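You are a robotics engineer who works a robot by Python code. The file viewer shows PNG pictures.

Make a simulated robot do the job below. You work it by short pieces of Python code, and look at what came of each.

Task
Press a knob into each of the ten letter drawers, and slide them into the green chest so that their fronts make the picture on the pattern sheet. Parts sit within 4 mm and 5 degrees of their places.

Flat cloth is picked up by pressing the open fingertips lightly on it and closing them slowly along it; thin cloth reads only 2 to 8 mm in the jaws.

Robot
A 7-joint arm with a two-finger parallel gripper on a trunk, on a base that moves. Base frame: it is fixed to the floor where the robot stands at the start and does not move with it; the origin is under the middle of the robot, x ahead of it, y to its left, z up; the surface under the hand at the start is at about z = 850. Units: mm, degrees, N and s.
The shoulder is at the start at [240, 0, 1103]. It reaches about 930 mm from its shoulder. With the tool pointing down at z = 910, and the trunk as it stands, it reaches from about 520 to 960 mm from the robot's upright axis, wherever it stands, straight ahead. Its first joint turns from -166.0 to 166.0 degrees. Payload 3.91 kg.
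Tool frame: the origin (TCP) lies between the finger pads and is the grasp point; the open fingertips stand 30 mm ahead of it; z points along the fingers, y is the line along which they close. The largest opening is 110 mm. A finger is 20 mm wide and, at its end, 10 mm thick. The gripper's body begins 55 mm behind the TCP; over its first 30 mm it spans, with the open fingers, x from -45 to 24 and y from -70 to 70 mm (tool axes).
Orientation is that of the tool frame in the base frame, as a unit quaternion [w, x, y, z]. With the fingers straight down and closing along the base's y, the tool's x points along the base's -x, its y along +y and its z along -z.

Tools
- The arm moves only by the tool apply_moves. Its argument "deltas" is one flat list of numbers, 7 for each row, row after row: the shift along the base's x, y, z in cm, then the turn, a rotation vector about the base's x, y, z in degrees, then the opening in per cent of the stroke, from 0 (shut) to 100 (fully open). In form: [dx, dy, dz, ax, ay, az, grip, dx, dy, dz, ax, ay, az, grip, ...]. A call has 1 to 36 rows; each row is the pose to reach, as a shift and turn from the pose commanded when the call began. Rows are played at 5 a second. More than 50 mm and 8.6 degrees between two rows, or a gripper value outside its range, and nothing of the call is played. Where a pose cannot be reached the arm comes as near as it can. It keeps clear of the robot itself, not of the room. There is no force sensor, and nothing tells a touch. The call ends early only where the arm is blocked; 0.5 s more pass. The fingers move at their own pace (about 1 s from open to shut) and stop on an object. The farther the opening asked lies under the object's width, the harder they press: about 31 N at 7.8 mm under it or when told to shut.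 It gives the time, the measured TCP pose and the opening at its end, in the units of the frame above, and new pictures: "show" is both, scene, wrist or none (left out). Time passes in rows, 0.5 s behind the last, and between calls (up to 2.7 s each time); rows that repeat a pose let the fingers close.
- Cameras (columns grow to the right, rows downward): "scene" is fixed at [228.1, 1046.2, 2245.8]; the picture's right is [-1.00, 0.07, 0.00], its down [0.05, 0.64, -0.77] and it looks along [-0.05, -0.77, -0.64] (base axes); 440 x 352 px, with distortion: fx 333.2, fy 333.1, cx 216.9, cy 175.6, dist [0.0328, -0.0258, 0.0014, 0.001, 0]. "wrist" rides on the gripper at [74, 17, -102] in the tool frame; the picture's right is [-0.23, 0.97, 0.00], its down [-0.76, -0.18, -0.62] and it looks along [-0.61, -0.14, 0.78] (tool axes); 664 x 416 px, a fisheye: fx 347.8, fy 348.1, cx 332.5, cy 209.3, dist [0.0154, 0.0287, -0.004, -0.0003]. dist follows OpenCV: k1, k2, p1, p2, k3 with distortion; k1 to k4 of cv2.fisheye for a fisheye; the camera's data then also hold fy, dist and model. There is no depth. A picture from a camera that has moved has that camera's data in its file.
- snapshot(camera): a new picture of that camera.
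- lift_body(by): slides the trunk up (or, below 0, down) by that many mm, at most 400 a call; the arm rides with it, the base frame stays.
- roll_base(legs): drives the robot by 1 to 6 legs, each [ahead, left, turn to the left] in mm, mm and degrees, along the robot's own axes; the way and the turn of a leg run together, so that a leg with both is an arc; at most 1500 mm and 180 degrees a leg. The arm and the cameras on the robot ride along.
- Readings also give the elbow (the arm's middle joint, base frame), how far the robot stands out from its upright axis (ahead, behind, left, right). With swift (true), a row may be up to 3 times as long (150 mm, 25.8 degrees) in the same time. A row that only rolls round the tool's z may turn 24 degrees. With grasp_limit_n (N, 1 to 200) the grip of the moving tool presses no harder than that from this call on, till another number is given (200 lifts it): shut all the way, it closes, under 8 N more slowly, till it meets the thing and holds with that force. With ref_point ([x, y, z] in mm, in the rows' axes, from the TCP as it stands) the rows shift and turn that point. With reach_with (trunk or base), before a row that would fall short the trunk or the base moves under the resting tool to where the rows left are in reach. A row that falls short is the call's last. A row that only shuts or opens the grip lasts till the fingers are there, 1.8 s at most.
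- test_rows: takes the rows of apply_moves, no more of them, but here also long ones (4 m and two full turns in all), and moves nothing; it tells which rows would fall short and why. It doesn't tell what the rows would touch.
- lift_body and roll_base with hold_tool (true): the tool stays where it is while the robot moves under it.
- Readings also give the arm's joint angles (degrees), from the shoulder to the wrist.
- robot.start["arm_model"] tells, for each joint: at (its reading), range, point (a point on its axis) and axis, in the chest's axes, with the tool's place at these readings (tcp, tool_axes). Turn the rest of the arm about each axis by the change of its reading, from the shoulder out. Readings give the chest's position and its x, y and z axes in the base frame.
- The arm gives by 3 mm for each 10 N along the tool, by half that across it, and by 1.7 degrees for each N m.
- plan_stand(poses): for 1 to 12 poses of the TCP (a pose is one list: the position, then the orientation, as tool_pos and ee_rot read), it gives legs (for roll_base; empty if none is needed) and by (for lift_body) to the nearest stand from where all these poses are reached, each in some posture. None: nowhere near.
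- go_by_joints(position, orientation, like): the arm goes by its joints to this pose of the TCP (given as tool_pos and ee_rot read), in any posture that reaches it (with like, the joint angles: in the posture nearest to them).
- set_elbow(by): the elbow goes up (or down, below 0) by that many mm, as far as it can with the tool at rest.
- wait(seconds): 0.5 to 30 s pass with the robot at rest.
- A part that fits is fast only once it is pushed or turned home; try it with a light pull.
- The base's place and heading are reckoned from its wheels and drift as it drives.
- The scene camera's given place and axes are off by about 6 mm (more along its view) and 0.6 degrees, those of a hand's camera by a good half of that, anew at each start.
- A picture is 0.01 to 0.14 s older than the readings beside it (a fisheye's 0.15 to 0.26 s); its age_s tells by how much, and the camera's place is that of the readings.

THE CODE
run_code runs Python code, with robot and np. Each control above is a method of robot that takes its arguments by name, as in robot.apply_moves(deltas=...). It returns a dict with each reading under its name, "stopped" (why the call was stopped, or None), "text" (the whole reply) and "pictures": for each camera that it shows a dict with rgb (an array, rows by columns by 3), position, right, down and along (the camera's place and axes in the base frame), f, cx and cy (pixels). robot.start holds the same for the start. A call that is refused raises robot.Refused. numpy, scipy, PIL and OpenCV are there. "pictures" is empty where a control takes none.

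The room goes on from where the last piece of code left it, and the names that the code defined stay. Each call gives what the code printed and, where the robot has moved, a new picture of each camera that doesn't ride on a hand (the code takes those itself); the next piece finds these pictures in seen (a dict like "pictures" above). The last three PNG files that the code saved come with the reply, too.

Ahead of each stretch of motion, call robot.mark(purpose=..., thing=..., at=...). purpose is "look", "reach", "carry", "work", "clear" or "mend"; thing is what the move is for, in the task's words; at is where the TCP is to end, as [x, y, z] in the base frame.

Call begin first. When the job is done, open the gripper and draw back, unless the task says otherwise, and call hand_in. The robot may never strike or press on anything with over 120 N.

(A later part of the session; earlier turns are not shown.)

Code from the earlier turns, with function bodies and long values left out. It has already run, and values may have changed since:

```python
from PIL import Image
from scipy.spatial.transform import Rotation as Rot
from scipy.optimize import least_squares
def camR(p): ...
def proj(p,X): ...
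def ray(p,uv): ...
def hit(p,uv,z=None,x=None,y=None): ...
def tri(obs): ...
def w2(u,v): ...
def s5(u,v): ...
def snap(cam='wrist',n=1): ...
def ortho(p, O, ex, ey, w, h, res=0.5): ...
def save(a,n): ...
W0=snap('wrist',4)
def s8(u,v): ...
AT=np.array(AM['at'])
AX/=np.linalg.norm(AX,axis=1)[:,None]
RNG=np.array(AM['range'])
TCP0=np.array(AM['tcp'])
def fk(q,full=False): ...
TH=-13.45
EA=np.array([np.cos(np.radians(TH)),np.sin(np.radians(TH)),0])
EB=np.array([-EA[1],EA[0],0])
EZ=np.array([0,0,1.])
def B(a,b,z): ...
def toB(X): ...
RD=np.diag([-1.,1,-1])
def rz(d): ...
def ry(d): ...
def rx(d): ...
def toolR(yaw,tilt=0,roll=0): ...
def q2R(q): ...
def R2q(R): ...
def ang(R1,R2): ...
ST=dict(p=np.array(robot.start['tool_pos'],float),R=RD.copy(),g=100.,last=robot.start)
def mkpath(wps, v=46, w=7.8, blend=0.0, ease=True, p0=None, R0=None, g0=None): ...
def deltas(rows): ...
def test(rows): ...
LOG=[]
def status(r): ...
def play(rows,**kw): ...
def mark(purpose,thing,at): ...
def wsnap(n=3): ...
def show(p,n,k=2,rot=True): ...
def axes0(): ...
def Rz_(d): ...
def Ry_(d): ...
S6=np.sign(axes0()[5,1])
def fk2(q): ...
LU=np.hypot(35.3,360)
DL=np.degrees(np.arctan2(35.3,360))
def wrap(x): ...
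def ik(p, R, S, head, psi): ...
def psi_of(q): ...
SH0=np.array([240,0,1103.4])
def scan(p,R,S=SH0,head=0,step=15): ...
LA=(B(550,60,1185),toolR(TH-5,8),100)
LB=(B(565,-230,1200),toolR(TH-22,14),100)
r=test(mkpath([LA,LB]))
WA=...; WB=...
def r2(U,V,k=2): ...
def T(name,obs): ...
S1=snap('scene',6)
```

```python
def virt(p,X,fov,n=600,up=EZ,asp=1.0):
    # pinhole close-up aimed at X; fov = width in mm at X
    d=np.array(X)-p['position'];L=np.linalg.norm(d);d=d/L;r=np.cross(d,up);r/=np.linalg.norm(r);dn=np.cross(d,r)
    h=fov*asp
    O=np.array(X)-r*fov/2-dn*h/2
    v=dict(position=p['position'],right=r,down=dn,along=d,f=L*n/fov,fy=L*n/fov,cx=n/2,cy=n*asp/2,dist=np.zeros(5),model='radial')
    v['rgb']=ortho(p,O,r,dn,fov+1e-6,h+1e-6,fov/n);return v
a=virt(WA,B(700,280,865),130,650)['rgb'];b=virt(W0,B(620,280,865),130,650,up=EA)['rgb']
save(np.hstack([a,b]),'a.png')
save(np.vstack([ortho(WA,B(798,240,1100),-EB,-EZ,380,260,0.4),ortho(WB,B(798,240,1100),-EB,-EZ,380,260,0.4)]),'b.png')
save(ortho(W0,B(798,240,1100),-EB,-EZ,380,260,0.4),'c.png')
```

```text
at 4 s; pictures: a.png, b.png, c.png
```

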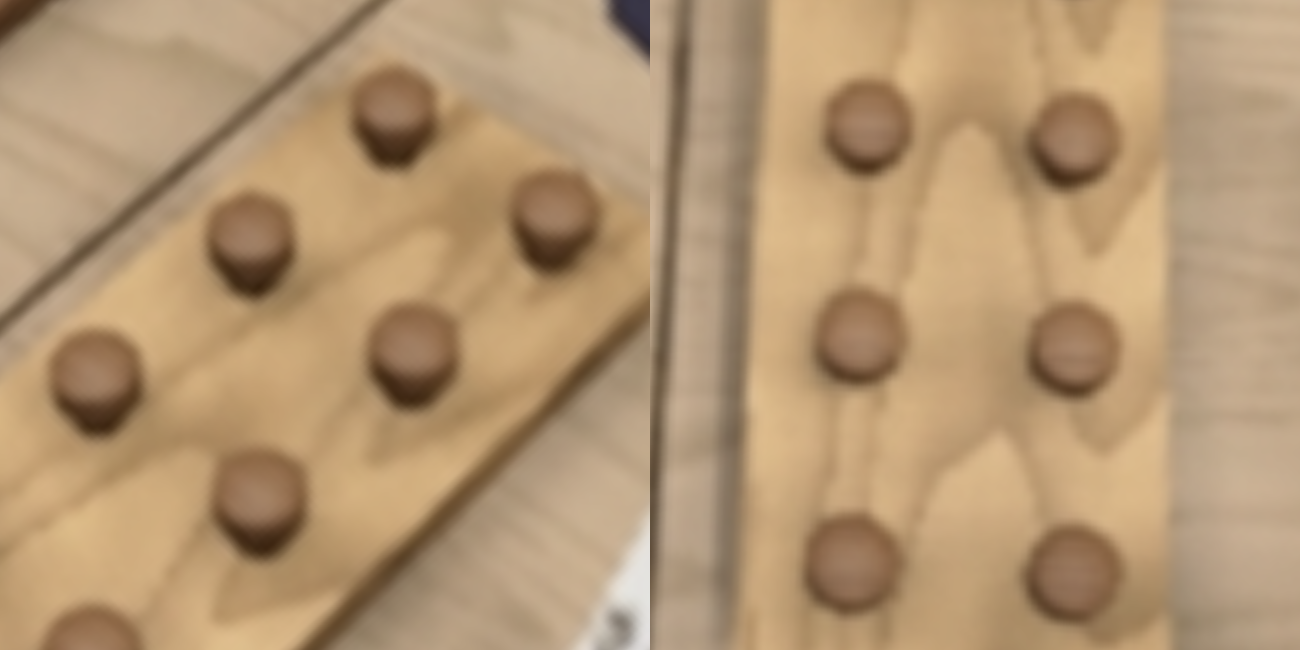

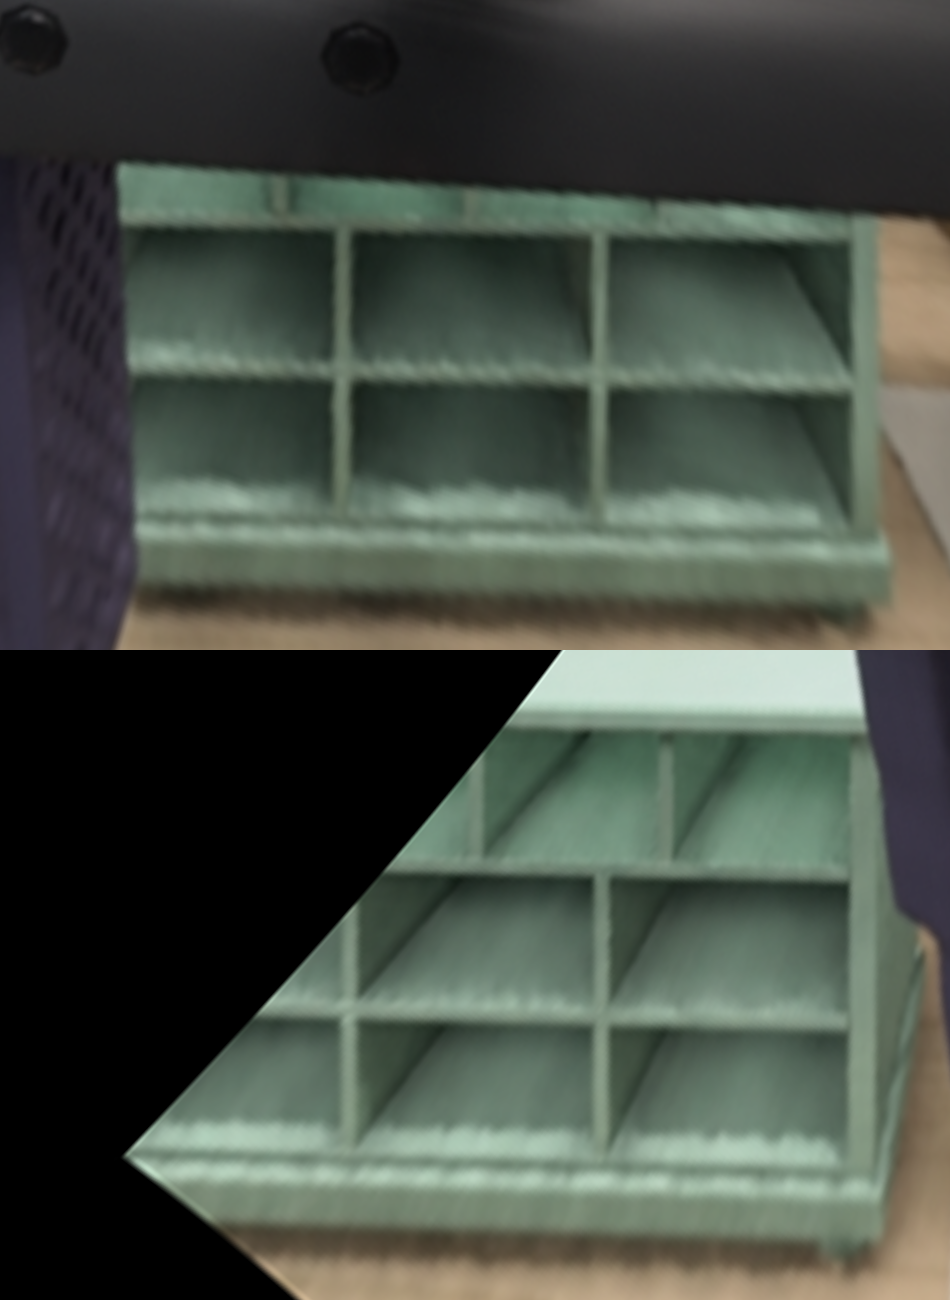

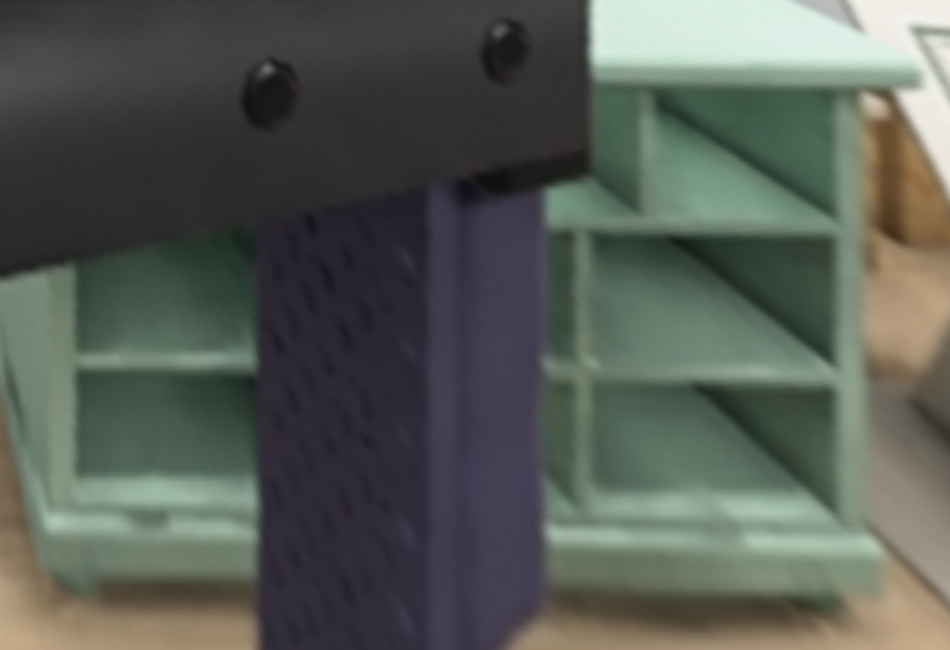

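```python
CN=dict(W0);CN.update(position=np.array([74.,17,-102]),right=W0['right']@W0['R'],down=W0['down']@W0['R'],along=W0['along']@W0['R'])
print('body z=-55',hit(CN,[w2(186,560),w2(1130,425),w2(120,698),w2(1225,573),w2(1170,412),w2(1210,465)],z=-55))
print('body x=24',hit(CN,[w2(186,560),w2(1130,425),w2(120,698),w2(1225,573)],x=24))
print('tips y=-55',hit(CN,[w2(402,317),w2(433,378),w2(375,320)],y=-55),'y=55',hit(CN,[w2(907,207),w2(910,285),w2(948,203)],y=55))
print('wheels',hit(S1,[[219,312],[261,311]],z=50))
for z in (1300,1400,1500): print(z,hit(S1,[[199,215],[332,207],[307,147],[203,152]],z=z))
# scene camera check with known points
for nm,X,uv in [('rose hole',B(631.4,145.7,947),s8(597,980)),('long hole',B(675.9,-49,947),s8(650,732)),('chest top FR',B(792,-118,1075),s8(490,492))]:
    print(nm,proj(S1,X),uv)
print('sheet',toB(hit(S1,[s8(668,707),s8(905,355)],z=858)))
for z in (1100,1120,1140):print(z,toB(hit(S1,[s8(392,408),s8(700,92)],z=z)),toB(hit(W0,[w2(33,672)],z=z)),toB(hit(WA,[r2(1222,160)],z=z)))
print('far',toB(hit(S1,[s8(145,627),s8(160,570),s8(275,460),s8(300,407),s8(360,372),s8(415,288),s8(475,292)],z=948)))
print('wall',toB(hit(S1,[s8(0,835),s8(510,190)],z=850)))
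Image.fromarray(S1['rgb'][160:215,50:115]).resize((1300,1100),Image.BICUBIC).save('s1.png')
Image.fromarray(S1['rgb'][100:352,140:350]).resize((840,1008),Image.BICUBIC).save('s2.png')
```

```text
body z=-55 [[  28.9  -56.3  -55. ]
 [  25.8   54.2  -55. ]
 [  -6.4 -111.8  -55. ]
 [  -8.3   79.9  -55. ]
 [  26.4   59.2  -55. ]
 [  16.5   67.8  -55. ]]
body x=24 [[ 24.  -64.4 -49.8]
 [ 24.   55.6 -53.2]
 [ 24.  -63.1 -72.8]
 [ 24.   55.2 -73.5]]
tips y=-55 [[ 16.7 -55.   23.8]
 [ -0.3 -55.   24.1]
 [ 22.4 -55.   13.2]] y=55 [[13.5 55.  31.8]
 [-6.1 55.  32.8]
 [24.9 55.   5.6]]
wheels [[ 130.7 -118.1   50. ]
 [-158.4 -105.3   50. ]]
1300 [[ 233.5  148.6 1300. ]
 [-294.   141.8 1300. ]
 [-310.9 -272.2 1300. ]
 [ 201.6 -267.  1300. ]]
1400 [[ 232.9  243.5 1400. ]
 [-238.8  237.4 1400. ]
 [-253.9 -132.8 1400. ]
 [ 204.4 -128.2 1400. ]]
1500 [[ 232.3  338.4 1500. ]
 [-183.6  333.  1500. ]
 [-196.9    6.6 1500. ]
 [ 207.2   10.7 1500. ]]
rose hole [[114.6 247. ]] [114.1875, 252.0625]
long hole [[121.3 216.6]] [120.8125, 221.0625]
chest top FR [[100.7 187.6]] [100.8125, 191.0625]
sheet [[ 709.8 -117.7  858. ]
 [ 665.8 -519.   858. ]]
1100 [[ 861.  -134.9 1100. ]
 [ 797.8 -520.6 1100. ]] [[ 881.6 -180.8 1100. ]] [[ 775.6 -518.2 1100. ]]
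1120 [[ 845.6 -113.8 1120. ]
 [ 783.5 -492.9 1120. ]] [[ 836.8 -125.2 1120. ]] [[ 740.3 -449.3 1120. ]]
1140 [[ 830.2  -92.8 1140. ]
 [ 769.2 -465.1 1140. ]] [[ 792.1  -69.5 1140. ]] [[ 705.  -380.4 1140. ]]
far [[1038.9  -54.4  948. ]
 [1057.7 -107.3  948. ]
 [1035.2 -226.8  948. ]
 [1045.8 -284.9  948. ]
 [1020.8 -330.1  948. ]
 [1026.  -433.5  948. ]
 [ 977.5 -436.3  948. ]]
wall [[1112.    57.1  850. ]
 [1085.4 -692.8  850. ]]
at 4 s; pictures: s1.png, s2.png
```

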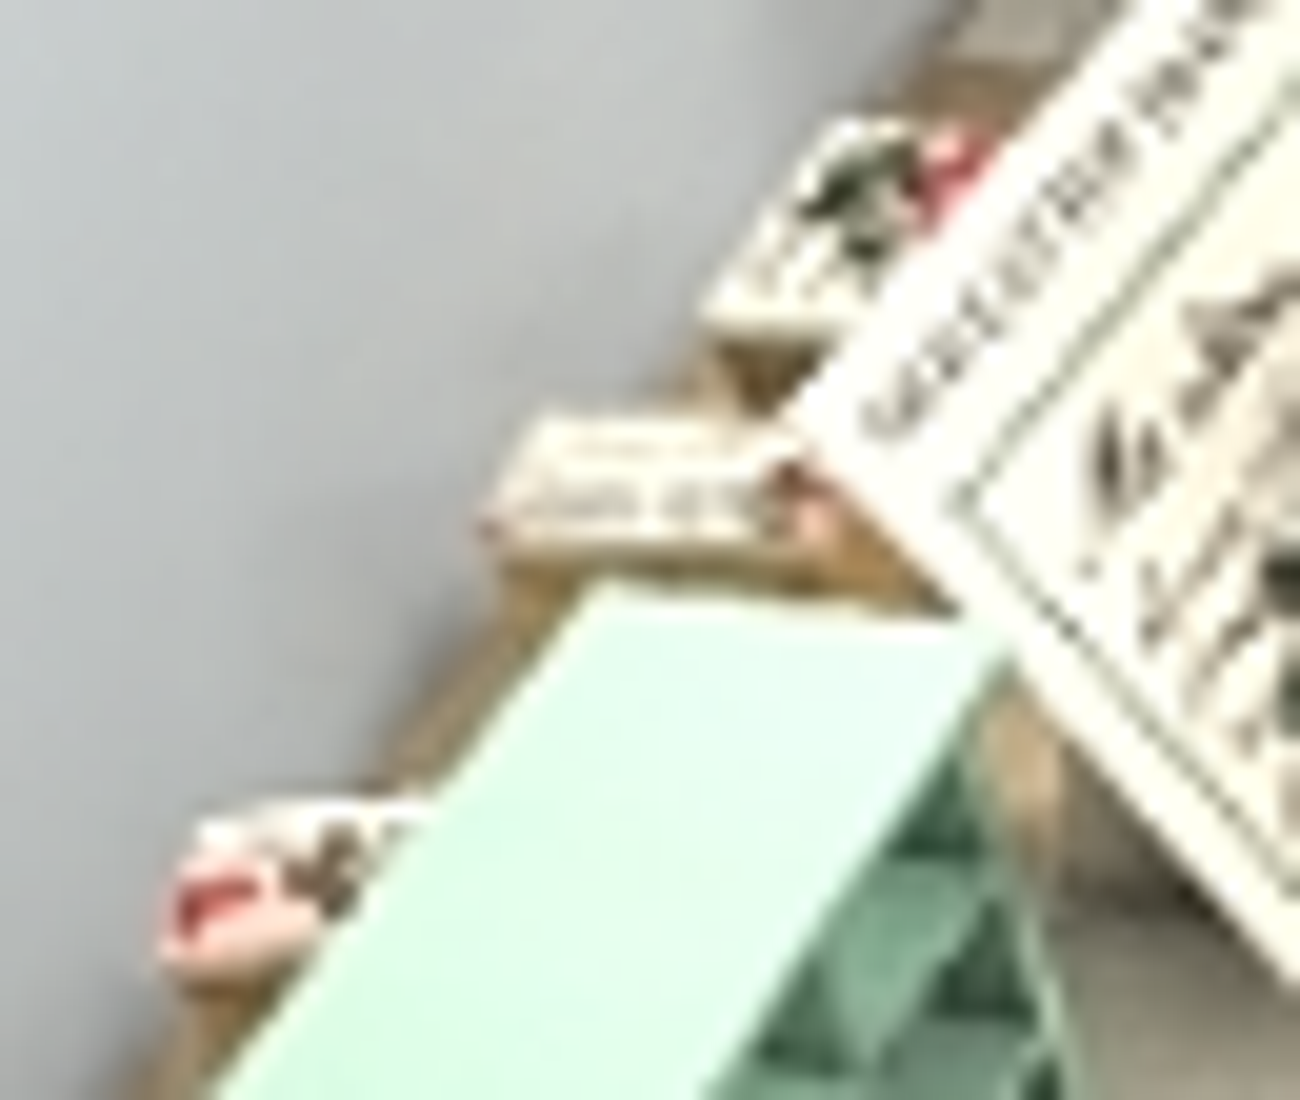

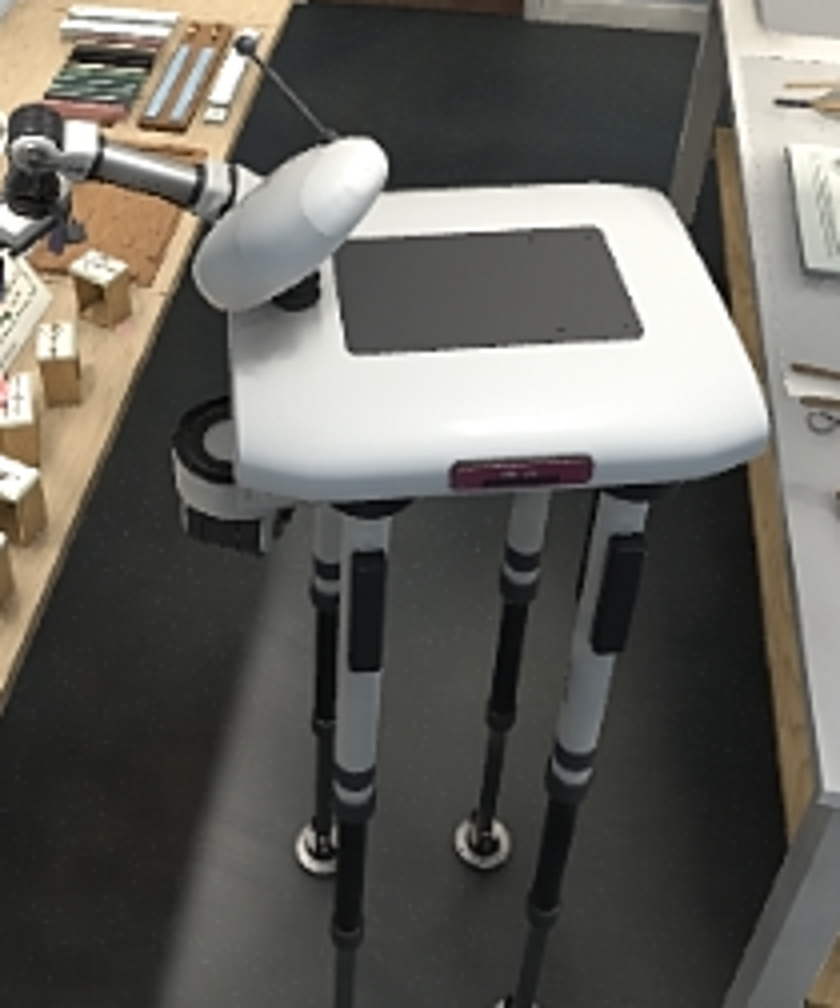

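```python
SP=[(B(631.4,145.7,947),s8(597,980)),(B(675.9,-49,947),s8(650,732)),(B(747.6,300.7,872),s5(399,980)),(B(748.9,259.5,872),s5(421,941)),(B(657.9,260.8,872),s5(511,955)),(B(555.6,-327.2,850),s8(960,570)),(B(572.7,-394.9,948),s8(948,403))]
def adj(p,w,t=np.zeros(3)):
    q=dict(p);R=Rot.from_rotvec(np.radians(w)).as_matrix()@camR(p);q['right'],q['down'],q['along']=R.T;q['position']=p['position']+t;return q
f=lambda x:np.r_[np.concatenate([proj(adj(S1,x[:3],x[3:]),X)[0]-uv for X,uv in SP]),x[:3]/0.6*.5,x[3:]/6*.5]
o=least_squares(f,np.zeros(6));print(o.x,o.fun);SADJ=o.x;SC=adj(S1,o.x[:3],o.x[3:])
def s20(u,v): return [(u+.5)/20-.5+50,(v+.5)/20-.5+160]
print('far8',toB(hit(SC,[s20(160,965),s20(200,820)],z=948)))
print('far9',toB(hit(SC,[s20(478,548),s20(545,412),s20(830,555)],z=948)))
print('far10',toB(hit(SC,[s20(697,325),s20(830,120),s20(990,128)],z=948)))
print('wall',toB(hit(SC,[s8(0,835),s8(510,190)],z=850)))
print('sheet',toB(hit(SC,[s8(668,707),s8(905,355)],z=858)))
print(toB(tri([(SC,s8(392,408)),(W0,w2(33,672))])[0]),toB(tri([(SC,s8(700,92)),(WA,r2(1222,160))])[0]))
print('chest top',toB(hit(SC,[s8(22,878),s8(212,893),s8(490,492),s8(318,476)],z=1078)))
for z in (750,850,900):print('rear table',z,toB(hit(SC,[[318,77],[333,200],[345,297]],z=z)))
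print('post',toB(hit(WB,[r2(988,497),r2(1050,481),r2(1108,554),r2(1040,579)],z=948)))
```

```text
[-0.5 -0.1 -0.4  0.6 -3.   1.5] [-0.4 -0.5 -0.4 -0.2  0.4  0.1 -0.1  0.1  0.1  0.1  0.1 -0.4  0.3  0.8 -0.4 -0.1 -0.3  0.1 -0.3  0.1]
far8 [[1052.5  -89.3  948. ]
 [1071.5 -144.6  948. ]]
far9 [[1050.8 -264.7  948. ]
 [1061.1 -326.   948. ]
 [ 947.2 -277.3  948. ]]
far10 [[1034.9 -371.9  948. ]
 [1040.5 -475.2  948. ]
 [ 988.5 -479.   948. ]]
wall [[1124.8   24.5  850. ]
 [1097.4 -740.7  850. ]]
sheet [[ 716.9 -148.9  858. ]
 [ 671.1 -557.6  858. ]]
[ 865.6 -161.2 1107.1] [ 820.7 -599.  1076. ]
chest top [[ 908.2  221.8 1078. ]
 [ 798.   216.1 1078. ]
 [ 786.5 -122.1 1078. ]
 [ 904.8 -120.  1078. ]]
rear table 750 [[ -561.2 -2592.7   750. ]
 [ -511.5  -603.7   750. ]
 [ -492.4    90.8   750. ]]
rear table 850 [[ -525.1 -2348.2   850. ]
 [ -478.7  -492.    850. ]
 [ -460.8   156.    850. ]]
rear table 900 [[ -507.  -2226.    900. ]
 [ -462.3  -436.2   900. ]
 [ -445.1   188.7   900. ]]
post [[ 622.8 -524.7  948. ]
 [ 600.2 -575.9  948. ]
 [ 532.6 -546.8  948. ]
 [ 555.3 -491.3  948. ]]
at 4 s; pictures: none, as the robot has not moved
```

```python
KZ=22.  # knob head ahead of TCP along the tool
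def pickR(phi,p): 
    # camera azimuth phi (bench frame), hand leaning by p toward the camera side
    return rz(TH+phi)@ry(p)@rz(180)@RD
def insR(p,gam=0,yaw=0,pitch=0):
    # drawer turned upright; gam>0: hand leans to the left (seen from the front), gam<0 to the right
    return rz(TH+yaw)@ry(pitch)@ry(-90)@rz(gam)@ry(p)@rz(180)@RD
print(toB(pickR(0,15).T),toB(insR(15).T),toB(insR(15,40).T))
def best(K,R,S,head,psis=range(50,131,10),sgn=1):
    o=(-99,None,None,None)
    for psi in psis:
        for q,E,m in ik(K-KZ*R[:,2],R,S,head,psi):
            if q[5]*sgn>0 or abs(q[5])<20:
                if m>o[0]: o=(m,psi,q,E)
    return o
DR={'rose':(631,146,101),'stamp':(580,42,88),'Ma':(575,-78,70),'long':(676,-47,0),'temps':(612,-222,19),'here':(585,-352,199),'post':(578,-535,65)}
SL={'Ma':(167,1040),'here':(90,1040),'post':(14,1040),'stamp':(-63,1040),'temps':(155,922),'long':(52,922),'rose':(-51,922)}
def poses(p):
    o={}
    for k,(a,b,u) in DR.items(): o['pick '+k]=(B(a,b,960),pickR(u,p));o['lift '+k]=(B(a,b,1100),pickR(u,p))
    for k,(b,z) in SL.items(): o['in0 '+k]=(B(675,b,z),insR(p));o['in1 '+k]=(B(786,b,z),insR(p))
    for a,b in ((748,300),(748,260),(658,300)): o['knob%d %d'%(a,b)]=(B(a,b,872),pickR(120,p))
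    return o
for p_ in (12,20):
  PS=poses(p_)
  for sz in (1103,1165):
    for sa in (150,190,233):
        for sb in (56,-50,-100,-150,-200):
            ms={k:best(K,R,B(sa,sb,sz),TH,range(50,131,20))[0] for k,(K,R) in PS.items()}
            w=sorted(ms,key=ms.get)[:4];print(p_,sz,sa,sb,[(k,round(ms[k])) for k in w])
```

```text
[[ 1.  -0.  -0.3]
 [-0.  -1.   0. ]
 [-0.3  0.  -1. ]] [[ 0.3 -0.   1. ]
 [ 0.  -1.  -0. ]
 [ 1.   0.  -0.3]] [[ 0.3  0.6  0.7]
 [ 0.  -0.8  0.6]
 [ 1.  -0.2 -0.2]]
12 1103 150 56 [('lift post', -99), ('in1 long', -9), ('in0 here', -4), ('in1 here', -4)]
12 1103 150 -50 [('in1 rose', -9), ('in0 stamp', -6), ('in1 stamp', -5), ('in0 rose', -3)]
12 1103 150 -100 [('knob748 300', -99), ('in1 rose', -6), ('in0 stamp', -4), ('pick here', -4)]
12 1103 150 -150 [('knob748 300', -99), ('knob748 260', -99), ('in1 rose', -2), ('in0 stamp', -2)]
12 1103 150 -200 [('knob748 300', -99), ('knob748 260', -99), ('knob658 300', -99), ('in1 rose', 0)]
12 1103 190 56 [('in1 long', -7), ('in0 here', -4), ('in1 here', -4), ('in1 post', -3)]
12 1103 190 -50 [('in1 rose', -7), ('in0 stamp', -7), ('in1 stamp', -5), ('in0 post', -3)]
12 1103 190 -100 [('pick here', -5), ('in1 rose', -4), ('in0 stamp', -4), ('in1 stamp', -4)]
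12 1103 190 -150 [('knob748 300', -99), ('in0 stamp', -1), ('in1 rose', -1), ('in1 stamp', 0)]
12 1103 190 -200 [('knob748 300', -99), ('knob748 260', -99), ('in1 stamp', 1), ('in0 stamp', 2)]
12 1103 233 56 [('in0 here', -8), ('in0 post', -8), ('in1 long', -5), ('in0 Ma', -4)]
12 1103 233 -50 [('in0 stamp', -9), ('in0 post', -7), ('in1 stamp', -6), ('in1 rose', -5)]
12 1103 233 -100 [('in0 stamp', -8), ('pick here', -4), ('in0 post', -4), ('in1 stamp', -4)]
12 1103 233 -150 [('in0 stamp', -6), ('in1 stamp', -1), ('in0 post', 0), ('in0 rose', 1)]
12 1103 233 -200 [('knob748 300', -99), ('in0 stamp', -2), ('in1 stamp', 1), ('lift Ma', 3)]
12 1165 150 56 [('lift post', -99), ('in1 here', -11), ('in1 post', -10), ('in0 here', -10)]
12 1165 150 -50 [('in1 stamp', -13), ('in0 stamp', -12), ('in1 post', -9), ('in0 post', -7)]
12 1165 150 -100 [('knob748 300', -99), ('in1 stamp', -11), ('in0 stamp', -10), ('in1 post', -4)]
12 1165 150 -150 [('knob748 300', -99), ('knob748 260', -99), ('in1 stamp', -6), ('in0 stamp', -5)]
12 1165 150 -200 [('knob748 300', -99), ('knob748 260', -99), ('knob658 300', -99), ('in1 stamp', -2)]
12 1165 190 56 [('in1 here', -12), ('in1 post', -11), ('in0 here', -8), ('in0 post', -7)]
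12 1165 190 -50 [('in1 stamp', -14), ('in0 stamp', -11), ('in1 post', -9), ('in0 post', -5)]
12 1165 190 -100 [('in1 stamp', -12), ('in0 stamp', -8), ('in1 post', -4), ('lift here', -2)]
12 1165 190 -150 [('knob748 300', -99), ('in1 stamp', -7), ('in0 stamp', -2), ('in1 post', 1)]
12 1165 190 -200 [('knob748 300', -99), ('knob748 260', -99), ('in1 stamp', -2), ('in0 stamp', 2)]
12 1165 233 56 [('in1 here', -11), ('in1 post', -10), ('in0 here', -6), ('in0 post', -6)]
12 1165 233 -50 [('in1 stamp', -13), ('in1 post', -8), ('in0 stamp', -8), ('in0 post', -5)]
12 1165 233 -100 [('in1 stamp', -11), ('in0 stamp', -6), ('in1 post', -4), ('in0 post', -2)]
12 1165 233 -150 [('in1 stamp', -6), ('in0 stamp', -4), ('in1 post', 1), ('pick here', 2)]
12 1165 233 -200 [('knob748 300', -99), ('in1 stamp', -1), ('in0 stamp', 0), ('in1 post', 6)]
20 1103 150 56 [('lift post', -99), ('in0 long', -14), ('in1 long', -9), ('in0 temps', -3)]
20 1103 150 -50 [('in0 rose', -14), ('in1 rose', -9), ('in0 long', -2), ('in1 long', -1)]
20 1103 150 -100 [('knob748 300', -99), ('in0 rose', -9), ('in1 rose', -6), ('pick here', -4)]
20 1103 150 -150 [('knob748 300', -99), ('knob748 260', -99), ('in0 rose', -3), ('in1 rose', -1)]
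20 1103 150 -200 [('knob748 300', -99), ('knob748 260', -99), ('knob658 300', -99), ('lift rose', 1)]
20 1103 190 56 [('in0 long', -15), ('in1 long', -10), ('in0 temps', -3), ('in1 temps', -2)]
20 1103 190 -50 [('in0 rose', -15), ('in1 rose', -10), ('in0 long', -2), ('in1 long', -2)]
20 1103 190 -100 [('in0 rose', -10), ('in1 rose', -7), ('pick here', -3), ('in0 stamp', 0)]
20 1103 190 -150 [('knob748 300', -99), ('in0 rose', -3), ('in1 rose', -2), ('pick here', 1)]
20 1103 190 -200 [('knob748 300', -99), ('knob748 260', -99), ('lift rose', 2), ('in1 rose', 3)]
20 1103 233 56 [('in1 long', -13), ('in0 long', -11), ('in0 here', -7), ('in0 post', -7)]
20 1103 233 -50 [('in1 rose', -13), ('in0 rose', -12), ('in0 stamp', -7), ('in0 post', -6)]
20 1103 233 -100 [('in1 rose', -8), ('in0 stamp', -7), ('in0 rose', -6), ('in0 post', -3)]
20 1103 233 -150 [('in0 stamp', -5), ('in1 rose', -2), ('in0 rose', -1), ('pick here', 1)]
20 1103 233 -200 [('knob748 300', -99), ('in0 stamp', -1), ('lift rose', 2), ('in1 rose', 3)]
20 1165 150 56 [('in1 long', -14), ('in0 long', -7), ('in1 temps', -7), ('in1 rose', -4)]
20 1165 150 -50 [('in1 rose', -14), ('in0 rose', -7), ('in1 long', -7), ('in0 stamp', -4)]
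20 1165 150 -100 [('knob748 300', -99), ('in1 rose', -10), ('in0 rose', -4), ('in1 long', -3)]
20 1165 150 -150 [('knob748 300', -99), ('knob748 260', -99), ('in1 rose', -7), ('in0 rose', 0)]
20 1165 150 -200 [('knob748 300', -99), ('knob748 260', -99), ('knob658 300', -99), ('in1 rose', -3)]
20 1165 190 56 [('in1 long', -12), ('in1 temps', -5), ('in0 long', -4), ('in0 here', -3)]
20 1165 190 -50 [('in1 rose', -12), ('in0 stamp', -5), ('in1 long', -5), ('in0 rose', -4)]
20 1165 190 -100 [('in1 rose', -8), ('in0 stamp', -3), ('in1 long', -2), ('in0 rose', -1)]
20 1165 190 -150 [('knob748 300', -99), ('in1 rose', -5), ('in0 stamp', 0), ('pick here', 1)]
20 1165 190 -200 [('knob748 300', -99), ('knob748 260', -99), ('in1 rose', -2), ('in0 stamp', 4)]
20 1165 233 56 [('in1 long', -9), ('in0 here', -6), ('in0 post', -6), ('in1 temps', -2)]
20 1165 233 -50 [('in1 rose', -9), ('in0 stamp', -7), ('in0 post', -5), ('in1 stamp', -3)]
20 1165 233 -100 [('in0 stamp', -6), ('in1 rose', -6), ('in0 post', -2), ('pick here', -1)]
20 1165 233 -150 [('in0 stamp', -4), ('in1 rose', -2), ('pick here', 0), ('in1 stamp', 2)]
20 1165 233 -200 [('knob748 300', -99), ('in0 stamp', 0), ('in1 rose', 0), ('in1 stamp', 4)]
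at 4 s; pictures: none, as the robot has not moved
```

```python
def scanK(K,R,S,head=TH,step=20,psis=None):
    for psi in (psis or range(-160,161,step)):
        L=ik(K-KZ*R[:,2],R,S,head,psi)
        if L and L[0][0][1]<128: print(psi,'E',toB(L[0][1]).round(0),L[0][0][:4].round(0),' | '.join(str(q[4:].round(0))+' m%.0f'%m for q,E,m in sorted(L,key=lambda x:-x[0][5])))
S=B(170,-50,1130)
for nm in ('in0 rose','in1 rose','in0 stamp','in0 Ma','in1 temps'):
    print(nm);scanK(*poses(15)[nm],S)
```

```text
in0 rose
-160 E [172.  61. 786.] [-106.   19.  114.  138.] [-175.   57.  -22.] m-11 | [  5. -57. 158.] m9
-140 E [199. 158. 835.] [-91.  37. 109. 138.] [-171.   60.  -44.] m-7 | [  9. -60. 136.] m9
-120 E [239. 230. 912.] [-83.  55. 110. 138.] [-168.   63.  -65.] m-4 | [ 12. -63. 115.] m9
-100 E [ 288.  268. 1006.] [-75.  72. 113. 138.] [-167.   68.  -85.] m-3 | [ 13. -68.  95.] m9
-80 E [ 340.  268. 1105.] [-67.  89. 119. 138.] [-167.   72. -104.] m-3 | [ 13. -72.  76.] m9
-60 E [ 389.  230. 1199.] [-56. 104. 128. 138.] [-169.   76. -123.] m-5 | [ 11. -76.  57.] m9
-40 E [ 428.  157. 1275.] [-43. 118. 140. 138.] [-172.   79. -142.] m-8 | [  8. -79.  38.] m6
-20 E [ 454.   60. 1325.] [-24. 128. 157. 138.] [-176.   81. -161.] m-12 | [  4. -81.  19.] m-10
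20 E [ 453. -162. 1325.] [  24.  128. -157.  138.] [175.  81. 161.] m-11 | [ -5. -81. -19.] m-10
40 E [ 427. -259. 1275.] [  43.  118. -140.  138.] [172.  79. 142.] m-8 | [ -8. -79. -38.] m6
60 E [ 387. -331. 1199.] [  57.  104. -128.  138.] [169.  76. 123.] m-5 | [-11. -76. -57.] m9
80 E [ 338. -369. 1105.] [  67.   89. -119.  138.] [167.  72. 104.] m-3 | [-13. -72. -76.] m9
100 E [ 286. -369. 1006.] [  76.   72. -113.  138.] [167.  67.  85.] m-3 | [-13. -67. -95.] m9
120 E [ 237. -331.  912.] [  83.   55. -110.  138.] [168.  63.  65.] m-4 | [ -12.  -63. -115.] m9
140 E [ 197. -258.  835.] [  92.   37. -109.  138.] [171.  60.  44.] m-7 | [  -9.  -60. -136.] m9
160 E [ 172. -161.  786.] [ 106.   19. -114.  138.] [175.  57.  22.] m-11 | [  -5.  -57. -158.] m9
in1 rose
-160 E [272.  50. 798.] [-58.  20.  66. 119.] [-177.   55.  -21.] m-13 | [  3. -55. 159.] m13
-140 E [290. 138. 845.] [-67.  37.  85. 119.] [-175.   56.  -42.] m-11 | [  5. -56. 138.] m28
-120 E [317. 203. 918.] [-67.  54.  95. 119.] [-174.   57.  -63.] m-10 | [  6. -57. 117.] m28
-100 E [ 351.  238. 1008.] [-64.  71. 104. 119.] [-174.   59.  -83.] m-10 | [  6. -59.  97.] m28
-80 E [ 387.  238. 1103.] [-58.  88. 113. 119.] [-174.   61. -103.] m-10 | [  6. -61.  77.] m28
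-60 E [ 421.  203. 1193.] [-50. 103. 124. 119.] [-175.   63. -123.] m-11 | [  5. -63.  57.] m21
-40 E [ 448.  138. 1266.] [-38. 116. 138. 119.] [-176.   64. -142.] m-12 | [  4. -64.  38.] m8
-20 E [ 466.   50. 1313.] [-21. 126. 157. 119.] [-178.   65. -161.] m-14 | [  2. -65.  19.] m-10
20 E [ 465. -151. 1313.] [  21.  126. -157.  119.] [178.  65. 161.] m-14 | [ -2. -65. -19.] m-10
40 E [ 447. -239. 1266.] [  38.  116. -138.  119.] [176.  64. 142.] m-12 | [ -4. -64. -38.] m8
60 E [ 419. -304. 1193.] [  50.  103. -124.  119.] [174.  63. 123.] m-10 | [ -6. -63. -57.] m21
80 E [ 386. -339. 1103.] [  58.   88. -113.  119.] [174.  61. 103.] m-10 | [ -6. -61. -77.] m28
100 E [ 350. -339. 1008.] [  64.   71. -104.  119.] [174.  59.  83.] m-10 | [ -6. -59. -97.] m28
120 E [ 316. -304.  918.] [ 67.  54. -95. 119.] [174.  57.  63.] m-10 | [  -6.  -57. -117.] m28
140 E [ 289. -239.  845.] [ 67.  37. -85. 119.] [176.  55.  42.] m-12 | [  -4.  -55. -138.] m28
160 E [ 271. -151.  798.] [ 58.  20. -66. 119.] [178.  54.  21.] m-14 | [  -2.  -54. -159.] m13
in0 stamp
-160 E [284.  58. 804.] [-55.  23.  62. 144.] [179.  81. -20.] m-15 | [ -1. -81. 160.] m3
-140 E [295. 158. 862.] [-67.  41.  79. 144.] [176.  81. -40.] m-12 | [ -4. -81. 140.] m3
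-120 E [308. 231. 949.] [-70.  60.  87. 144.] [174.  79. -59.] m-10 | [ -6. -79. 121.] m3
-100 E [ 321.  270. 1057.] [-70.  79.  93. 144.] [172.  76. -78.] m-8 | [ -8. -76. 102.] m3
-80 E [ 334.  270. 1172.] [-68.  98.  99. 144.] [171.  73. -98.] m-7 | [ -9. -73.  82.] m3
-60 E [ 344.  230. 1279.] [-64. 116. 107. 144.] [ 171.   70. -117.] m-7 | [ -9. -70.  63.] m3
60 E [ 318. -344. 1279.] [  69.  116. -107.  144.] [-173.   66.  117.] m-9 | [  7. -66. -63.] m3
80 E [ 304. -383. 1172.] [ 74.  98. -99. 144.] [-171.   68.   97.] m-7 | [  9. -68. -83.] m3
100 E [ 292. -383. 1057.] [ 76.  79. -93. 144.] [-170.   71.   77.] m-6 | [  10.  -71. -103.] m3
120 E [ 282. -343.  949.] [ 76.  60. -87. 144.] [-171.   75.   57.] m-7 | [   9.  -75. -123.] m3
140 E [ 276. -268.  862.] [ 72.  41. -79. 144.] [-172.   77.   37.] m-8 | [   8.  -77. -143.] m3
160 E [ 274. -168.  804.] [ 60.  23. -62. 144.] [-175.   80.   18.] m-11 | [   5.  -80. -162.] m3
in0 Ma
-160 E [228. 128. 821.] [-80.  27.  48. 131.] [139.  70.   3.] m16 | [ -41.  -70. -177.] m-5
-140 E [174. 206. 875.] [-96.  43.  70. 131.] [138.  58. -12.] m16 | [-42. -58. 168.] m4
-120 E [138. 267. 958.] [-102.   61.   82.  131.] [140.  46. -30.] m16 | [-40. -46. 150.] m16
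-100 E [ 122.  302. 1060.] [-103.   79.   90.  131.] [150.  35. -53.] m14 | [-30. -35. 127.] m16
-80 E [ 130.  307. 1169.] [-102.   97.   99.  131.] [170.  28. -86.] m-6 | [-10. -28.  94.] m16
-60 E [ 159.  283. 1271.] [-98. 115. 108. 131.] [-165.   29. -124.] m-1 | [ 15. -29.  56.] m9
60 E [ 488. -150. 1271.] [  23.  115. -108.  131.] [-153.   93.  121.] m9 | [ 27. -93. -59.] m9
80 E [ 503. -185. 1169.] [ 28.  97. -99. 131.] [-163.  100.  104.] m1 | [  17. -100.  -76.] m15
100 E [ 496. -190. 1060.] [ 29.  79. -90. 131.] [-175.  103.   86.] m-11 | [   5. -103.  -94.] m12
120 E [ 466. -166.  958.] [ 28.  61. -82. 131.] [173. 103.  67.] m-9 | [  -7. -103. -113.] m12
140 E [ 418. -115.  875.] [ 22.  43. -70. 131.] [161.  99.  49.] m3 | [ -19.  -99. -131.] m16
160 E [357. -42. 821.] [  6.  27. -48. 131.] [151.  91.  33.] m13 | [ -29.  -91. -147.] m16
in1 temps
-160 E [253.  98. 811.] [-70.  24.  52. 110.] [147.  49.   9.] m17 | [ -33.  -49. -171.] m1
-140 E [228. 179. 856.] [-84.  39.  76. 110.] [150.  40. -11.] m14 | [-30. -40. 169.] m3
-120 E [221. 244. 925.] [-87.  55.  89. 110.] [159.  33. -36.] m5 | [-21. -33. 144.] m28
-100 E [ 231.  286. 1010.] [-86.  72. 100. 110.] [174.  29. -67.] m-10 | [ -6. -29. 113.] m37
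-80 E [ 258.  300. 1101.] [-81.  87. 111. 110.] [-168.   30. -101.] m-4 | [ 12. -30.  79.] m36
-60 E [ 298.  284. 1186.] [-74. 102. 123. 110.] [-155.   35. -130.] m9 | [ 25. -35.  50.] m22
-40 E [ 347.  240. 1255.] [-63. 114. 138. 110.] [-148.   43. -153.] m9 | [ 32. -43.  27.] m9
-20 E [ 398.  173. 1300.] [-47. 123. 157. 110.] [-147.   52. -172.] m-10 | [ 33. -52.   8.] m-10
0 E [ 446.   92. 1316.] [ -27.  127. -180.  110.] [-149.   61.  171.] m-33 | [ 31. -61.  -9.] m-33
20 E [ 484.    7. 1300.] [  -8.  123. -157.  110.] [-154.   68.  155.] m-10 | [ 26. -68. -25.] m-10
40 E [ 509.  -74. 1255.] [   8.  114. -138.  110.] [-160.   75.  140.] m4 | [ 20. -75. -40.] m9
60 E [ 516. -139. 1186.] [  19.  102. -123.  110.] [-168.   79.  123.] m-4 | [ 12. -79. -57.] m22
80 E [ 506. -181. 1101.] [  27.   87. -111.  110.] [-177.   81.  107.] m-13 | [  3. -81. -73.] m34
100 E [ 479. -195. 1010.] [  31.   72. -100.  110.] [174.  81.  90.] m-10 | [ -6. -81. -90.] m34
120 E [ 439. -179.  925.] [ 32.  55. -89. 110.] [166.  78.  74.] m-2 | [ -14.  -78. -106.] m37
140 E [ 390. -135.  856.] [ 29.  39. -76. 110.] [158.  73.  58.] m6 | [ -22.  -73. -122.] m37
160 E [339. -68. 811.] [ 16.  24. -52. 110.] [152.  66.  42.] m12 | [ -28.  -66. -138.] m34
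at 4 s; pictures: none, as the robot has not moved
```

```python
def window(K,R,S,sgn,head=TH,psis=range(40,131,10),mm=3):
    ok=[];bm=-99;bq=None
    for psi in psis:
        for q,E,m in ik(K-KZ*R[:,2],R,S,head,psi):
            if q[5]*sgn>0:
                if m>bm: bm=m;bq=q
                if m>mm: ok.append(psi)
    return ok,bm,bq
def poses2(par):
    o={}
    for k,(a,b,u) in DR.items():
        p,g=par[k];o['pick '+k]=(B(a,b,960),pickR(u+g,p));o['lift '+k]=(B(a,b,1090),pickR(u+g,p))
        b2,z=SL[k];o['in0 '+k]=(B(680,b2,z),insR(p,g));o['in1 '+k]=(B(786,b2,z),insR(p,g))
    return o
parA={k:(8,0) for k in DR}
parB=dict(rose=(8,-40),stamp=(0,-60),Ma=(0,-60),long=(22,-40),temps=(8,-20),here=(0,0),post=(0,-100))
for nm,par,sg in (('cur',parA,1),('flip',parB,-1)):
  PS=poses2(par)
  for sz in (1103,1150):
    for sa,sb in ((170,-50),(170,-150),(200,-200),(200,-260),(230,-260)):
        ms={k:window(K,R,B(sa,sb,sz),sg) for k,(K,R) in PS.items()}
        w=sorted(ms,key=lambda k:(len(ms[k][0]),ms[k][1]))[:5];print(nm,sz,sa,sb,[(k,ms[k][0],round(ms[k][1])) for k in w])
```

```text
cur 1103 170 -50 [('in0 stamp', [], -13), ('in1 stamp', [], -12), ('in0 post', [], -6), ('in1 post', [], -6), ('in1 rose', [], -1)]
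cur 1103 170 -150 [('in1 stamp', [], -5), ('in0 stamp', [], -3), ('in0 post', [], 1), ('in1 post', [], 2), ('lift here', [], 2)]
cur 1103 200 -200 [('in0 stamp', [], 0), ('in1 stamp', [], 0), ('in1 post', [], 3), ('in0 post', [60, 130], 7), ('lift rose', [70, 80], 8)]
cur 1103 200 -260 [('in1 stamp', [], 2), ('in0 stamp', [60, 130], 5), ('in1 post', [50, 60], 6), ('lift rose', [70, 80], 7), ('lift stamp', [70, 80], 8)]
cur 1103 230 -260 [('in1 stamp', [], 2), ('in0 stamp', [60, 130], 5), ('in0 here', [60, 130], 7), ('lift rose', [70, 80], 7), ('lift stamp', [70, 80], 9)]
cur 1150 170 -50 [('in1 stamp', [], -12), ('in0 stamp', [], -8), ('in1 post', [], -7), ('in0 post', [], -2), ('in1 here', [], -1)]
cur 1150 170 -150 [('in1 stamp', [], -5), ('in0 stamp', [], 0), ('in1 post', [], 0), ('pick here', [], 2), ('lift here', [110], 4)]
cur 1150 200 -200 [('in1 stamp', [], 0), ('in1 post', [130], 4), ('in0 stamp', [130], 5), ('in1 here', [50, 130], 8), ('in0 post', [50, 120, 130], 10)]
cur 1150 200 -260 [('in1 stamp', [130], 3), ('in1 post', [50, 130], 7), ('in0 stamp', [50, 120, 130], 9), ('lift stamp', [70, 80, 90], 12), ('lift Ma', [70, 80, 90], 13)]
cur 1150 230 -260 [('in1 stamp', [130], 5), ('in1 post', [50, 130], 8), ('in0 stamp', [50, 120, 130], 6), ('lift stamp', [70, 80, 90], 13), ('lift Ma', [70, 80, 90], 14)]
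flip 1103 170 -50 [('lift rose', [], 2), ('lift temps', [70, 80], 9), ('pick rose', [80, 90, 100], 5), ('lift long', [70, 80, 90], 11), ('lift stamp', [70, 80, 90], 11)]
flip 1103 170 -150 [('lift rose', [80], 3), ('lift temps', [70, 80, 90], 11), ('lift stamp', [70, 80, 90], 11), ('lift here', [70, 80, 90], 11), ('lift Ma', [70, 80, 90], 11)]
flip 1103 200 -200 [('lift rose', [70, 80], 7), ('lift stamp', [70, 80, 90], 11), ('lift here', [70, 80, 90], 11), ('lift Ma', [70, 80, 90], 11), ('lift temps', [70, 80, 90], 11)]
flip 1103 200 -260 [('lift rose', [70, 80], 6), ('lift Ma', [70, 80, 90], 11), ('lift post', [70, 80, 90], 11), ('lift stamp', [70, 80, 90], 11), ('lift here', [70, 80, 90], 11)]
flip 1103 230 -260 [('lift rose', [70, 80], 7), ('in0 here', [50, 120, 130], 10), ('lift post', [70, 80, 90], 11), ('lift stamp', [70, 80, 90], 11), ('lift Ma', [70, 80, 90], 11)]
flip 1150 170 -50 [('lift rose', [90], 4), ('pick rose', [80, 90, 100], 5), ('lift temps', [70, 80, 90], 13), ('lift stamp', [70, 80, 90, 100], 14), ('lift Ma', [70, 80, 90, 100], 14)]
flip 1150 170 -150 [('lift rose', [80, 90], 5), ('lift temps', [70, 80, 90], 15), ('pick rose', [70, 80, 90, 100], 8), ('lift Ma', [70, 80, 90, 100], 14), ('lift stamp', [70, 80, 90, 100], 14)]
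flip 1150 200 -200 [('lift temps', [70, 80, 90], 14), ('lift rose', [60, 70, 80, 90], 10), ('lift here', [70, 80, 90, 100], 14), ('lift Ma', [70, 80, 90, 100], 14), ('lift stamp', [70, 80, 90, 100], 14)]
flip 1150 200 -260 [('lift temps', [70, 80, 90], 14), ('lift rose', [60, 70, 80, 90], 8), ('lift Ma', [70, 80, 90, 100], 14), ('lift here', [70, 80, 90, 100], 14), ('lift post', [70, 80, 90, 100], 14)]
flip 1150 230 -260 [('lift temps', [70, 80, 90], 14), ('in0 post', [110, 120, 130], 15), ('in0 stamp', [100, 110, 120, 130], 8), ('lift rose', [60, 70, 80, 90], 11), ('lift Ma', [70, 80, 90, 100], 14)]
at 4 s; pictures: none, as the robot has not moved
```

```python
def resync(r):
    ST['p']=np.array(r['tool_pos'],float);ST['R']=q2R(r['ee_rot']);ST['last']=r
def shoulder(r=None):
    r=r or ST['last'];return np.array(r['chest position'])+100*np.array(r['chest axes'][0]),r['robot x, y, heading'][2]
def fkw(r):
    S,h=shoulder(r);p,R,E,Wc=fk2(r['joint angles']);H=np.array(r['chest axes']).T;return S+H@p,H@R
for r in LOG: print(fkw(r)[0],r['tool_pos'])
print(LA[0],LB[0])
mark('reach','knob',B(568,260,960))
r=robot.roll_base(legs=[[-76,-132,TH]]);print(r['text'])
r=robot.lift_body(by=55);print(r['text']);resync(r)
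print(toB(shoulder()[0]),shoulder()[1],toB(ST['p']))
```

```text
[ 550.6  -67.4 1186.3] [551.8, -67.3, 1186.1]
[ 496.1 -352.8 1201.1] [496.0, -353.6, 1200.7]
[ 548.9  -69.6 1185. ] [ 496.  -355.1 1200. ]
t: 5.9
tool_pos: [313.0, -579.7, 1202.5]
ee_rot: [0.111, 0.406, 0.906, -0.05]
grip_width: 110.2
joint angles: [112.5, 107.3, -55.9, 105.9, -70.7, 105.0, -142.6]
elbow: [-28.7, -467.8, 1228.9]
trunk travel left (down, up): [-618.0, 65.0]
robot x, y, heading: [-92.6, -124.8, -13.4]
stands out: [547.0, 340.0, 340.0, 417.0]
chest position: [45.1, -154.3, 1102.3]
chest axes: [[0.9738, -0.2275, 0.0002], [0.2275, 0.9738, 0.0003], [-0.0003, -0.0002, 1.0]]
t: 7.2
tool_pos: [312.1, -580.4, 1254.7]
ee_rot: [0.11, 0.406, 0.906, -0.049]
grip_width: 110.2
joint angles: [112.6, 107.3, -56.0, 105.9, -70.6, 104.8, -142.7]
elbow: [-32.0, -469.0, 1284.1]
trunk travel left (down, up): [-673.0, 10.0]
robot x, y, heading: [-92.8, -125.1, -13.4]
stands out: [547.0, 340.0, 340.0, 417.0]
chest position: [46.6, -155.6, 1157.7]
chest axes: [[0.9737, -0.2277, -0.0002], [0.2277, 0.9737, 0.0001], [0.0002, -0.0001, 1.0]]
[ 181.5 -140.  1157.7] -13.4 [ 438.5 -491.9 1254.7]
at 7 s; pictures: scene
```

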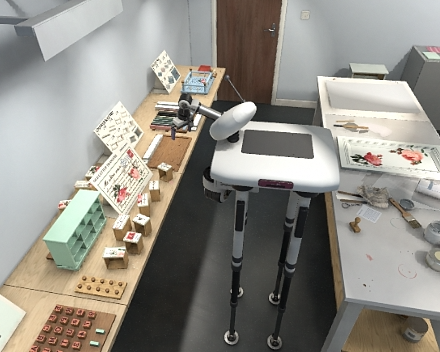

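```python
kn=[(551,110),(623,110),(554,181),(622,181),(558,245),(623,246),(562,306),(624,307),(567,361),(624,361)]
KN=toB(hit(W0,[w2(*k) for k in kn],z=871));print(KN)
S,h=shoulder()
Ph=B(KN[0,0],KN[0,1],1030);Rh=pickR(28,0)
for psi in (70,80,90,100):
    for q,E,m in ik(Ph,Rh,S,h,psi):
        if q[5]<0: print(psi,q,toB(E),m)
qt=[q for q,E,m in ik(Ph,Rh,S,h,90) if q[5]<0][0]
q0=np.array(ST['last']['joint angles'])
for t in np.linspace(0,1,11):
    p,R,E,Wc=fk2(q0+(qt-q0)*t);H=Rz_(h);P=S+H@p
    d=Ph-ST['p'];u=np.clip((P-ST['p'])@d/(d@d),0,1)
    print('%.1f'%t,toB(P),toB(S+H@E),toB(S+H@Wc),'off line %.0f'%np.linalg.norm(P-ST['p']-u*d))
```

```text
[[567.8 261.7 871. ]
 [568.9 304.4 871. ]
 [613.2 260.8 871. ]
 [614.  302.9 871. ]
 [657.1 260.3 871. ]
 [658.4 302.4 871. ]
 [702.7 259.6 871. ]
 [703.8 301.9 871. ]
 [747.8 259.7 871. ]
 [747.8 300.7 871. ]]
70 [  -1.7  109.6  -98.9   89.1  109.9  -82.  -120.1] [ 521.3  -94.9 1273.4] 14.39196693679537
80 [  -1.   102.6  -91.5   89.1  102.7  -88.7 -118.2] [ 532.3  -98.2 1235.4] 21.373587235703837
90 [  -1.3   95.6  -84.4   89.1   95.6  -95.6 -117.1] [ 538.6  -96.7 1196.3] 19.37964414069529
100 [  -2.4   88.7  -77.3   89.1   88.5 -102.6 -116.8] [ 539.8  -90.4 1157.2] 12.373587235703837
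0.0 [ 437.9 -492.9 1255.3] [  79.  -463.2 1283.6] [ 397.8 -464.7 1454.4] off line 1
0.1 [ 554.4 -378.7 1263. ] [ 145.2 -480.1 1275.3] [ 465.5 -437.9 1437.9] off line 105
0.2 [ 629.6 -257.3 1306.8] [ 213.9 -483.3 1266.8] [ 529.7 -395.9 1420.1] off line 194
0.3 [ 681.2 -160.4 1367.1] [ 282.3 -472.5 1258.3] [ 587.  -339.4 1400.8] off line 280
0.4 [ 732.3  -92.9 1413.7] [ 347.6 -447.9 1249.6] [ 633.9 -269.5 1380.2] off line 355
0.5 [ 790.4  -36.7 1419.8] [ 406.8 -410.5 1240.9] [ 667.2 -188.6 1358.4] off line 405
0.6 [ 839.4   29.2 1373.2] [ 457.5 -361.6 1232.1] [ 684.5  -99.6 1335.5] off line 414
0.7 [ 849.9  110.4 1282.7] [ 497.5 -303.3 1223.3] [ 683.7   -6.1 1311.6] off line 371
0.8 [ 801.1  191.3 1174.6] [ 525.1 -237.9 1214.3] [ 664.    88.1 1286.8] off line 275
0.9 [ 697.   246.7 1081.7] [ 539.  -168.1 1205.4] [ 625.   178.8 1261.3] off line 140
1.0 [ 567.8  261.7 1030. ] [ 538.6  -96.7 1196.3] [ 567.8  261.7 1235. ] off line 0
at 7 s; pictures: none, as the robot has not moved
```

```python
Ph=B(KN[0,0],KN[0,1]-10,1090);Rh=pickR(28,0)
qt=[q for q,E,m in ik(Ph,Rh,S,h,85) if q[5]<0][0];print(qt)
mark('reach','knob',Ph)
try:
    r=robot.go_by_joints(position=Ph.tolist(),orientation=R2q(Rh),like=qt.tolist());print(r['text'])
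    ST['p']=Ph.copy();ST['R']=Rh.copy();status(r)
    W1=wsnap(4);show(W1,'a.png',rot=False)
except robot.Refused as e: print('refused',e)
```

```text
[   0.   103.5  -83.7   88.   103.3  -96.6 -118.4]
t: 13.5
tool_pos: [612.0, 110.6, 1089.4]
ee_rot: [-0.002, 0.992, 0.127, 0.0]
grip_width: 110.2
joint angles: [0.3, 100.9, -80.9, 88.3, 100.7, -99.0, -118.0]
elbow: [495.2, -226.2, 1230.7]
trunk travel left (down, up): [-673.0, 10.0]
robot x, y, heading: [-92.8, -125.1, -13.4]
stands out: [726.0, 340.0, 455.0, 340.0]
chest position: [46.4, -155.6, 1157.4]
chest axes: [[0.9737, -0.2277, -0.0001], [0.2277, 0.9737, 0.0001], [0.0, -0.0001, 1.0]]
t 13.5 tcpB [ 569.5  249.9 1089.4] err [ 1.7 -1.8 -0.6] rot err [0.2 0.  0. ] grip 110.2 q [0.3, 100.9, -80.9, 88.3, 100.7, -99.0, -118.0] elbB [ 534.2 -104.8 1230.7] chest z 1157.4
at 14 s; pictures: scene, a.png
```

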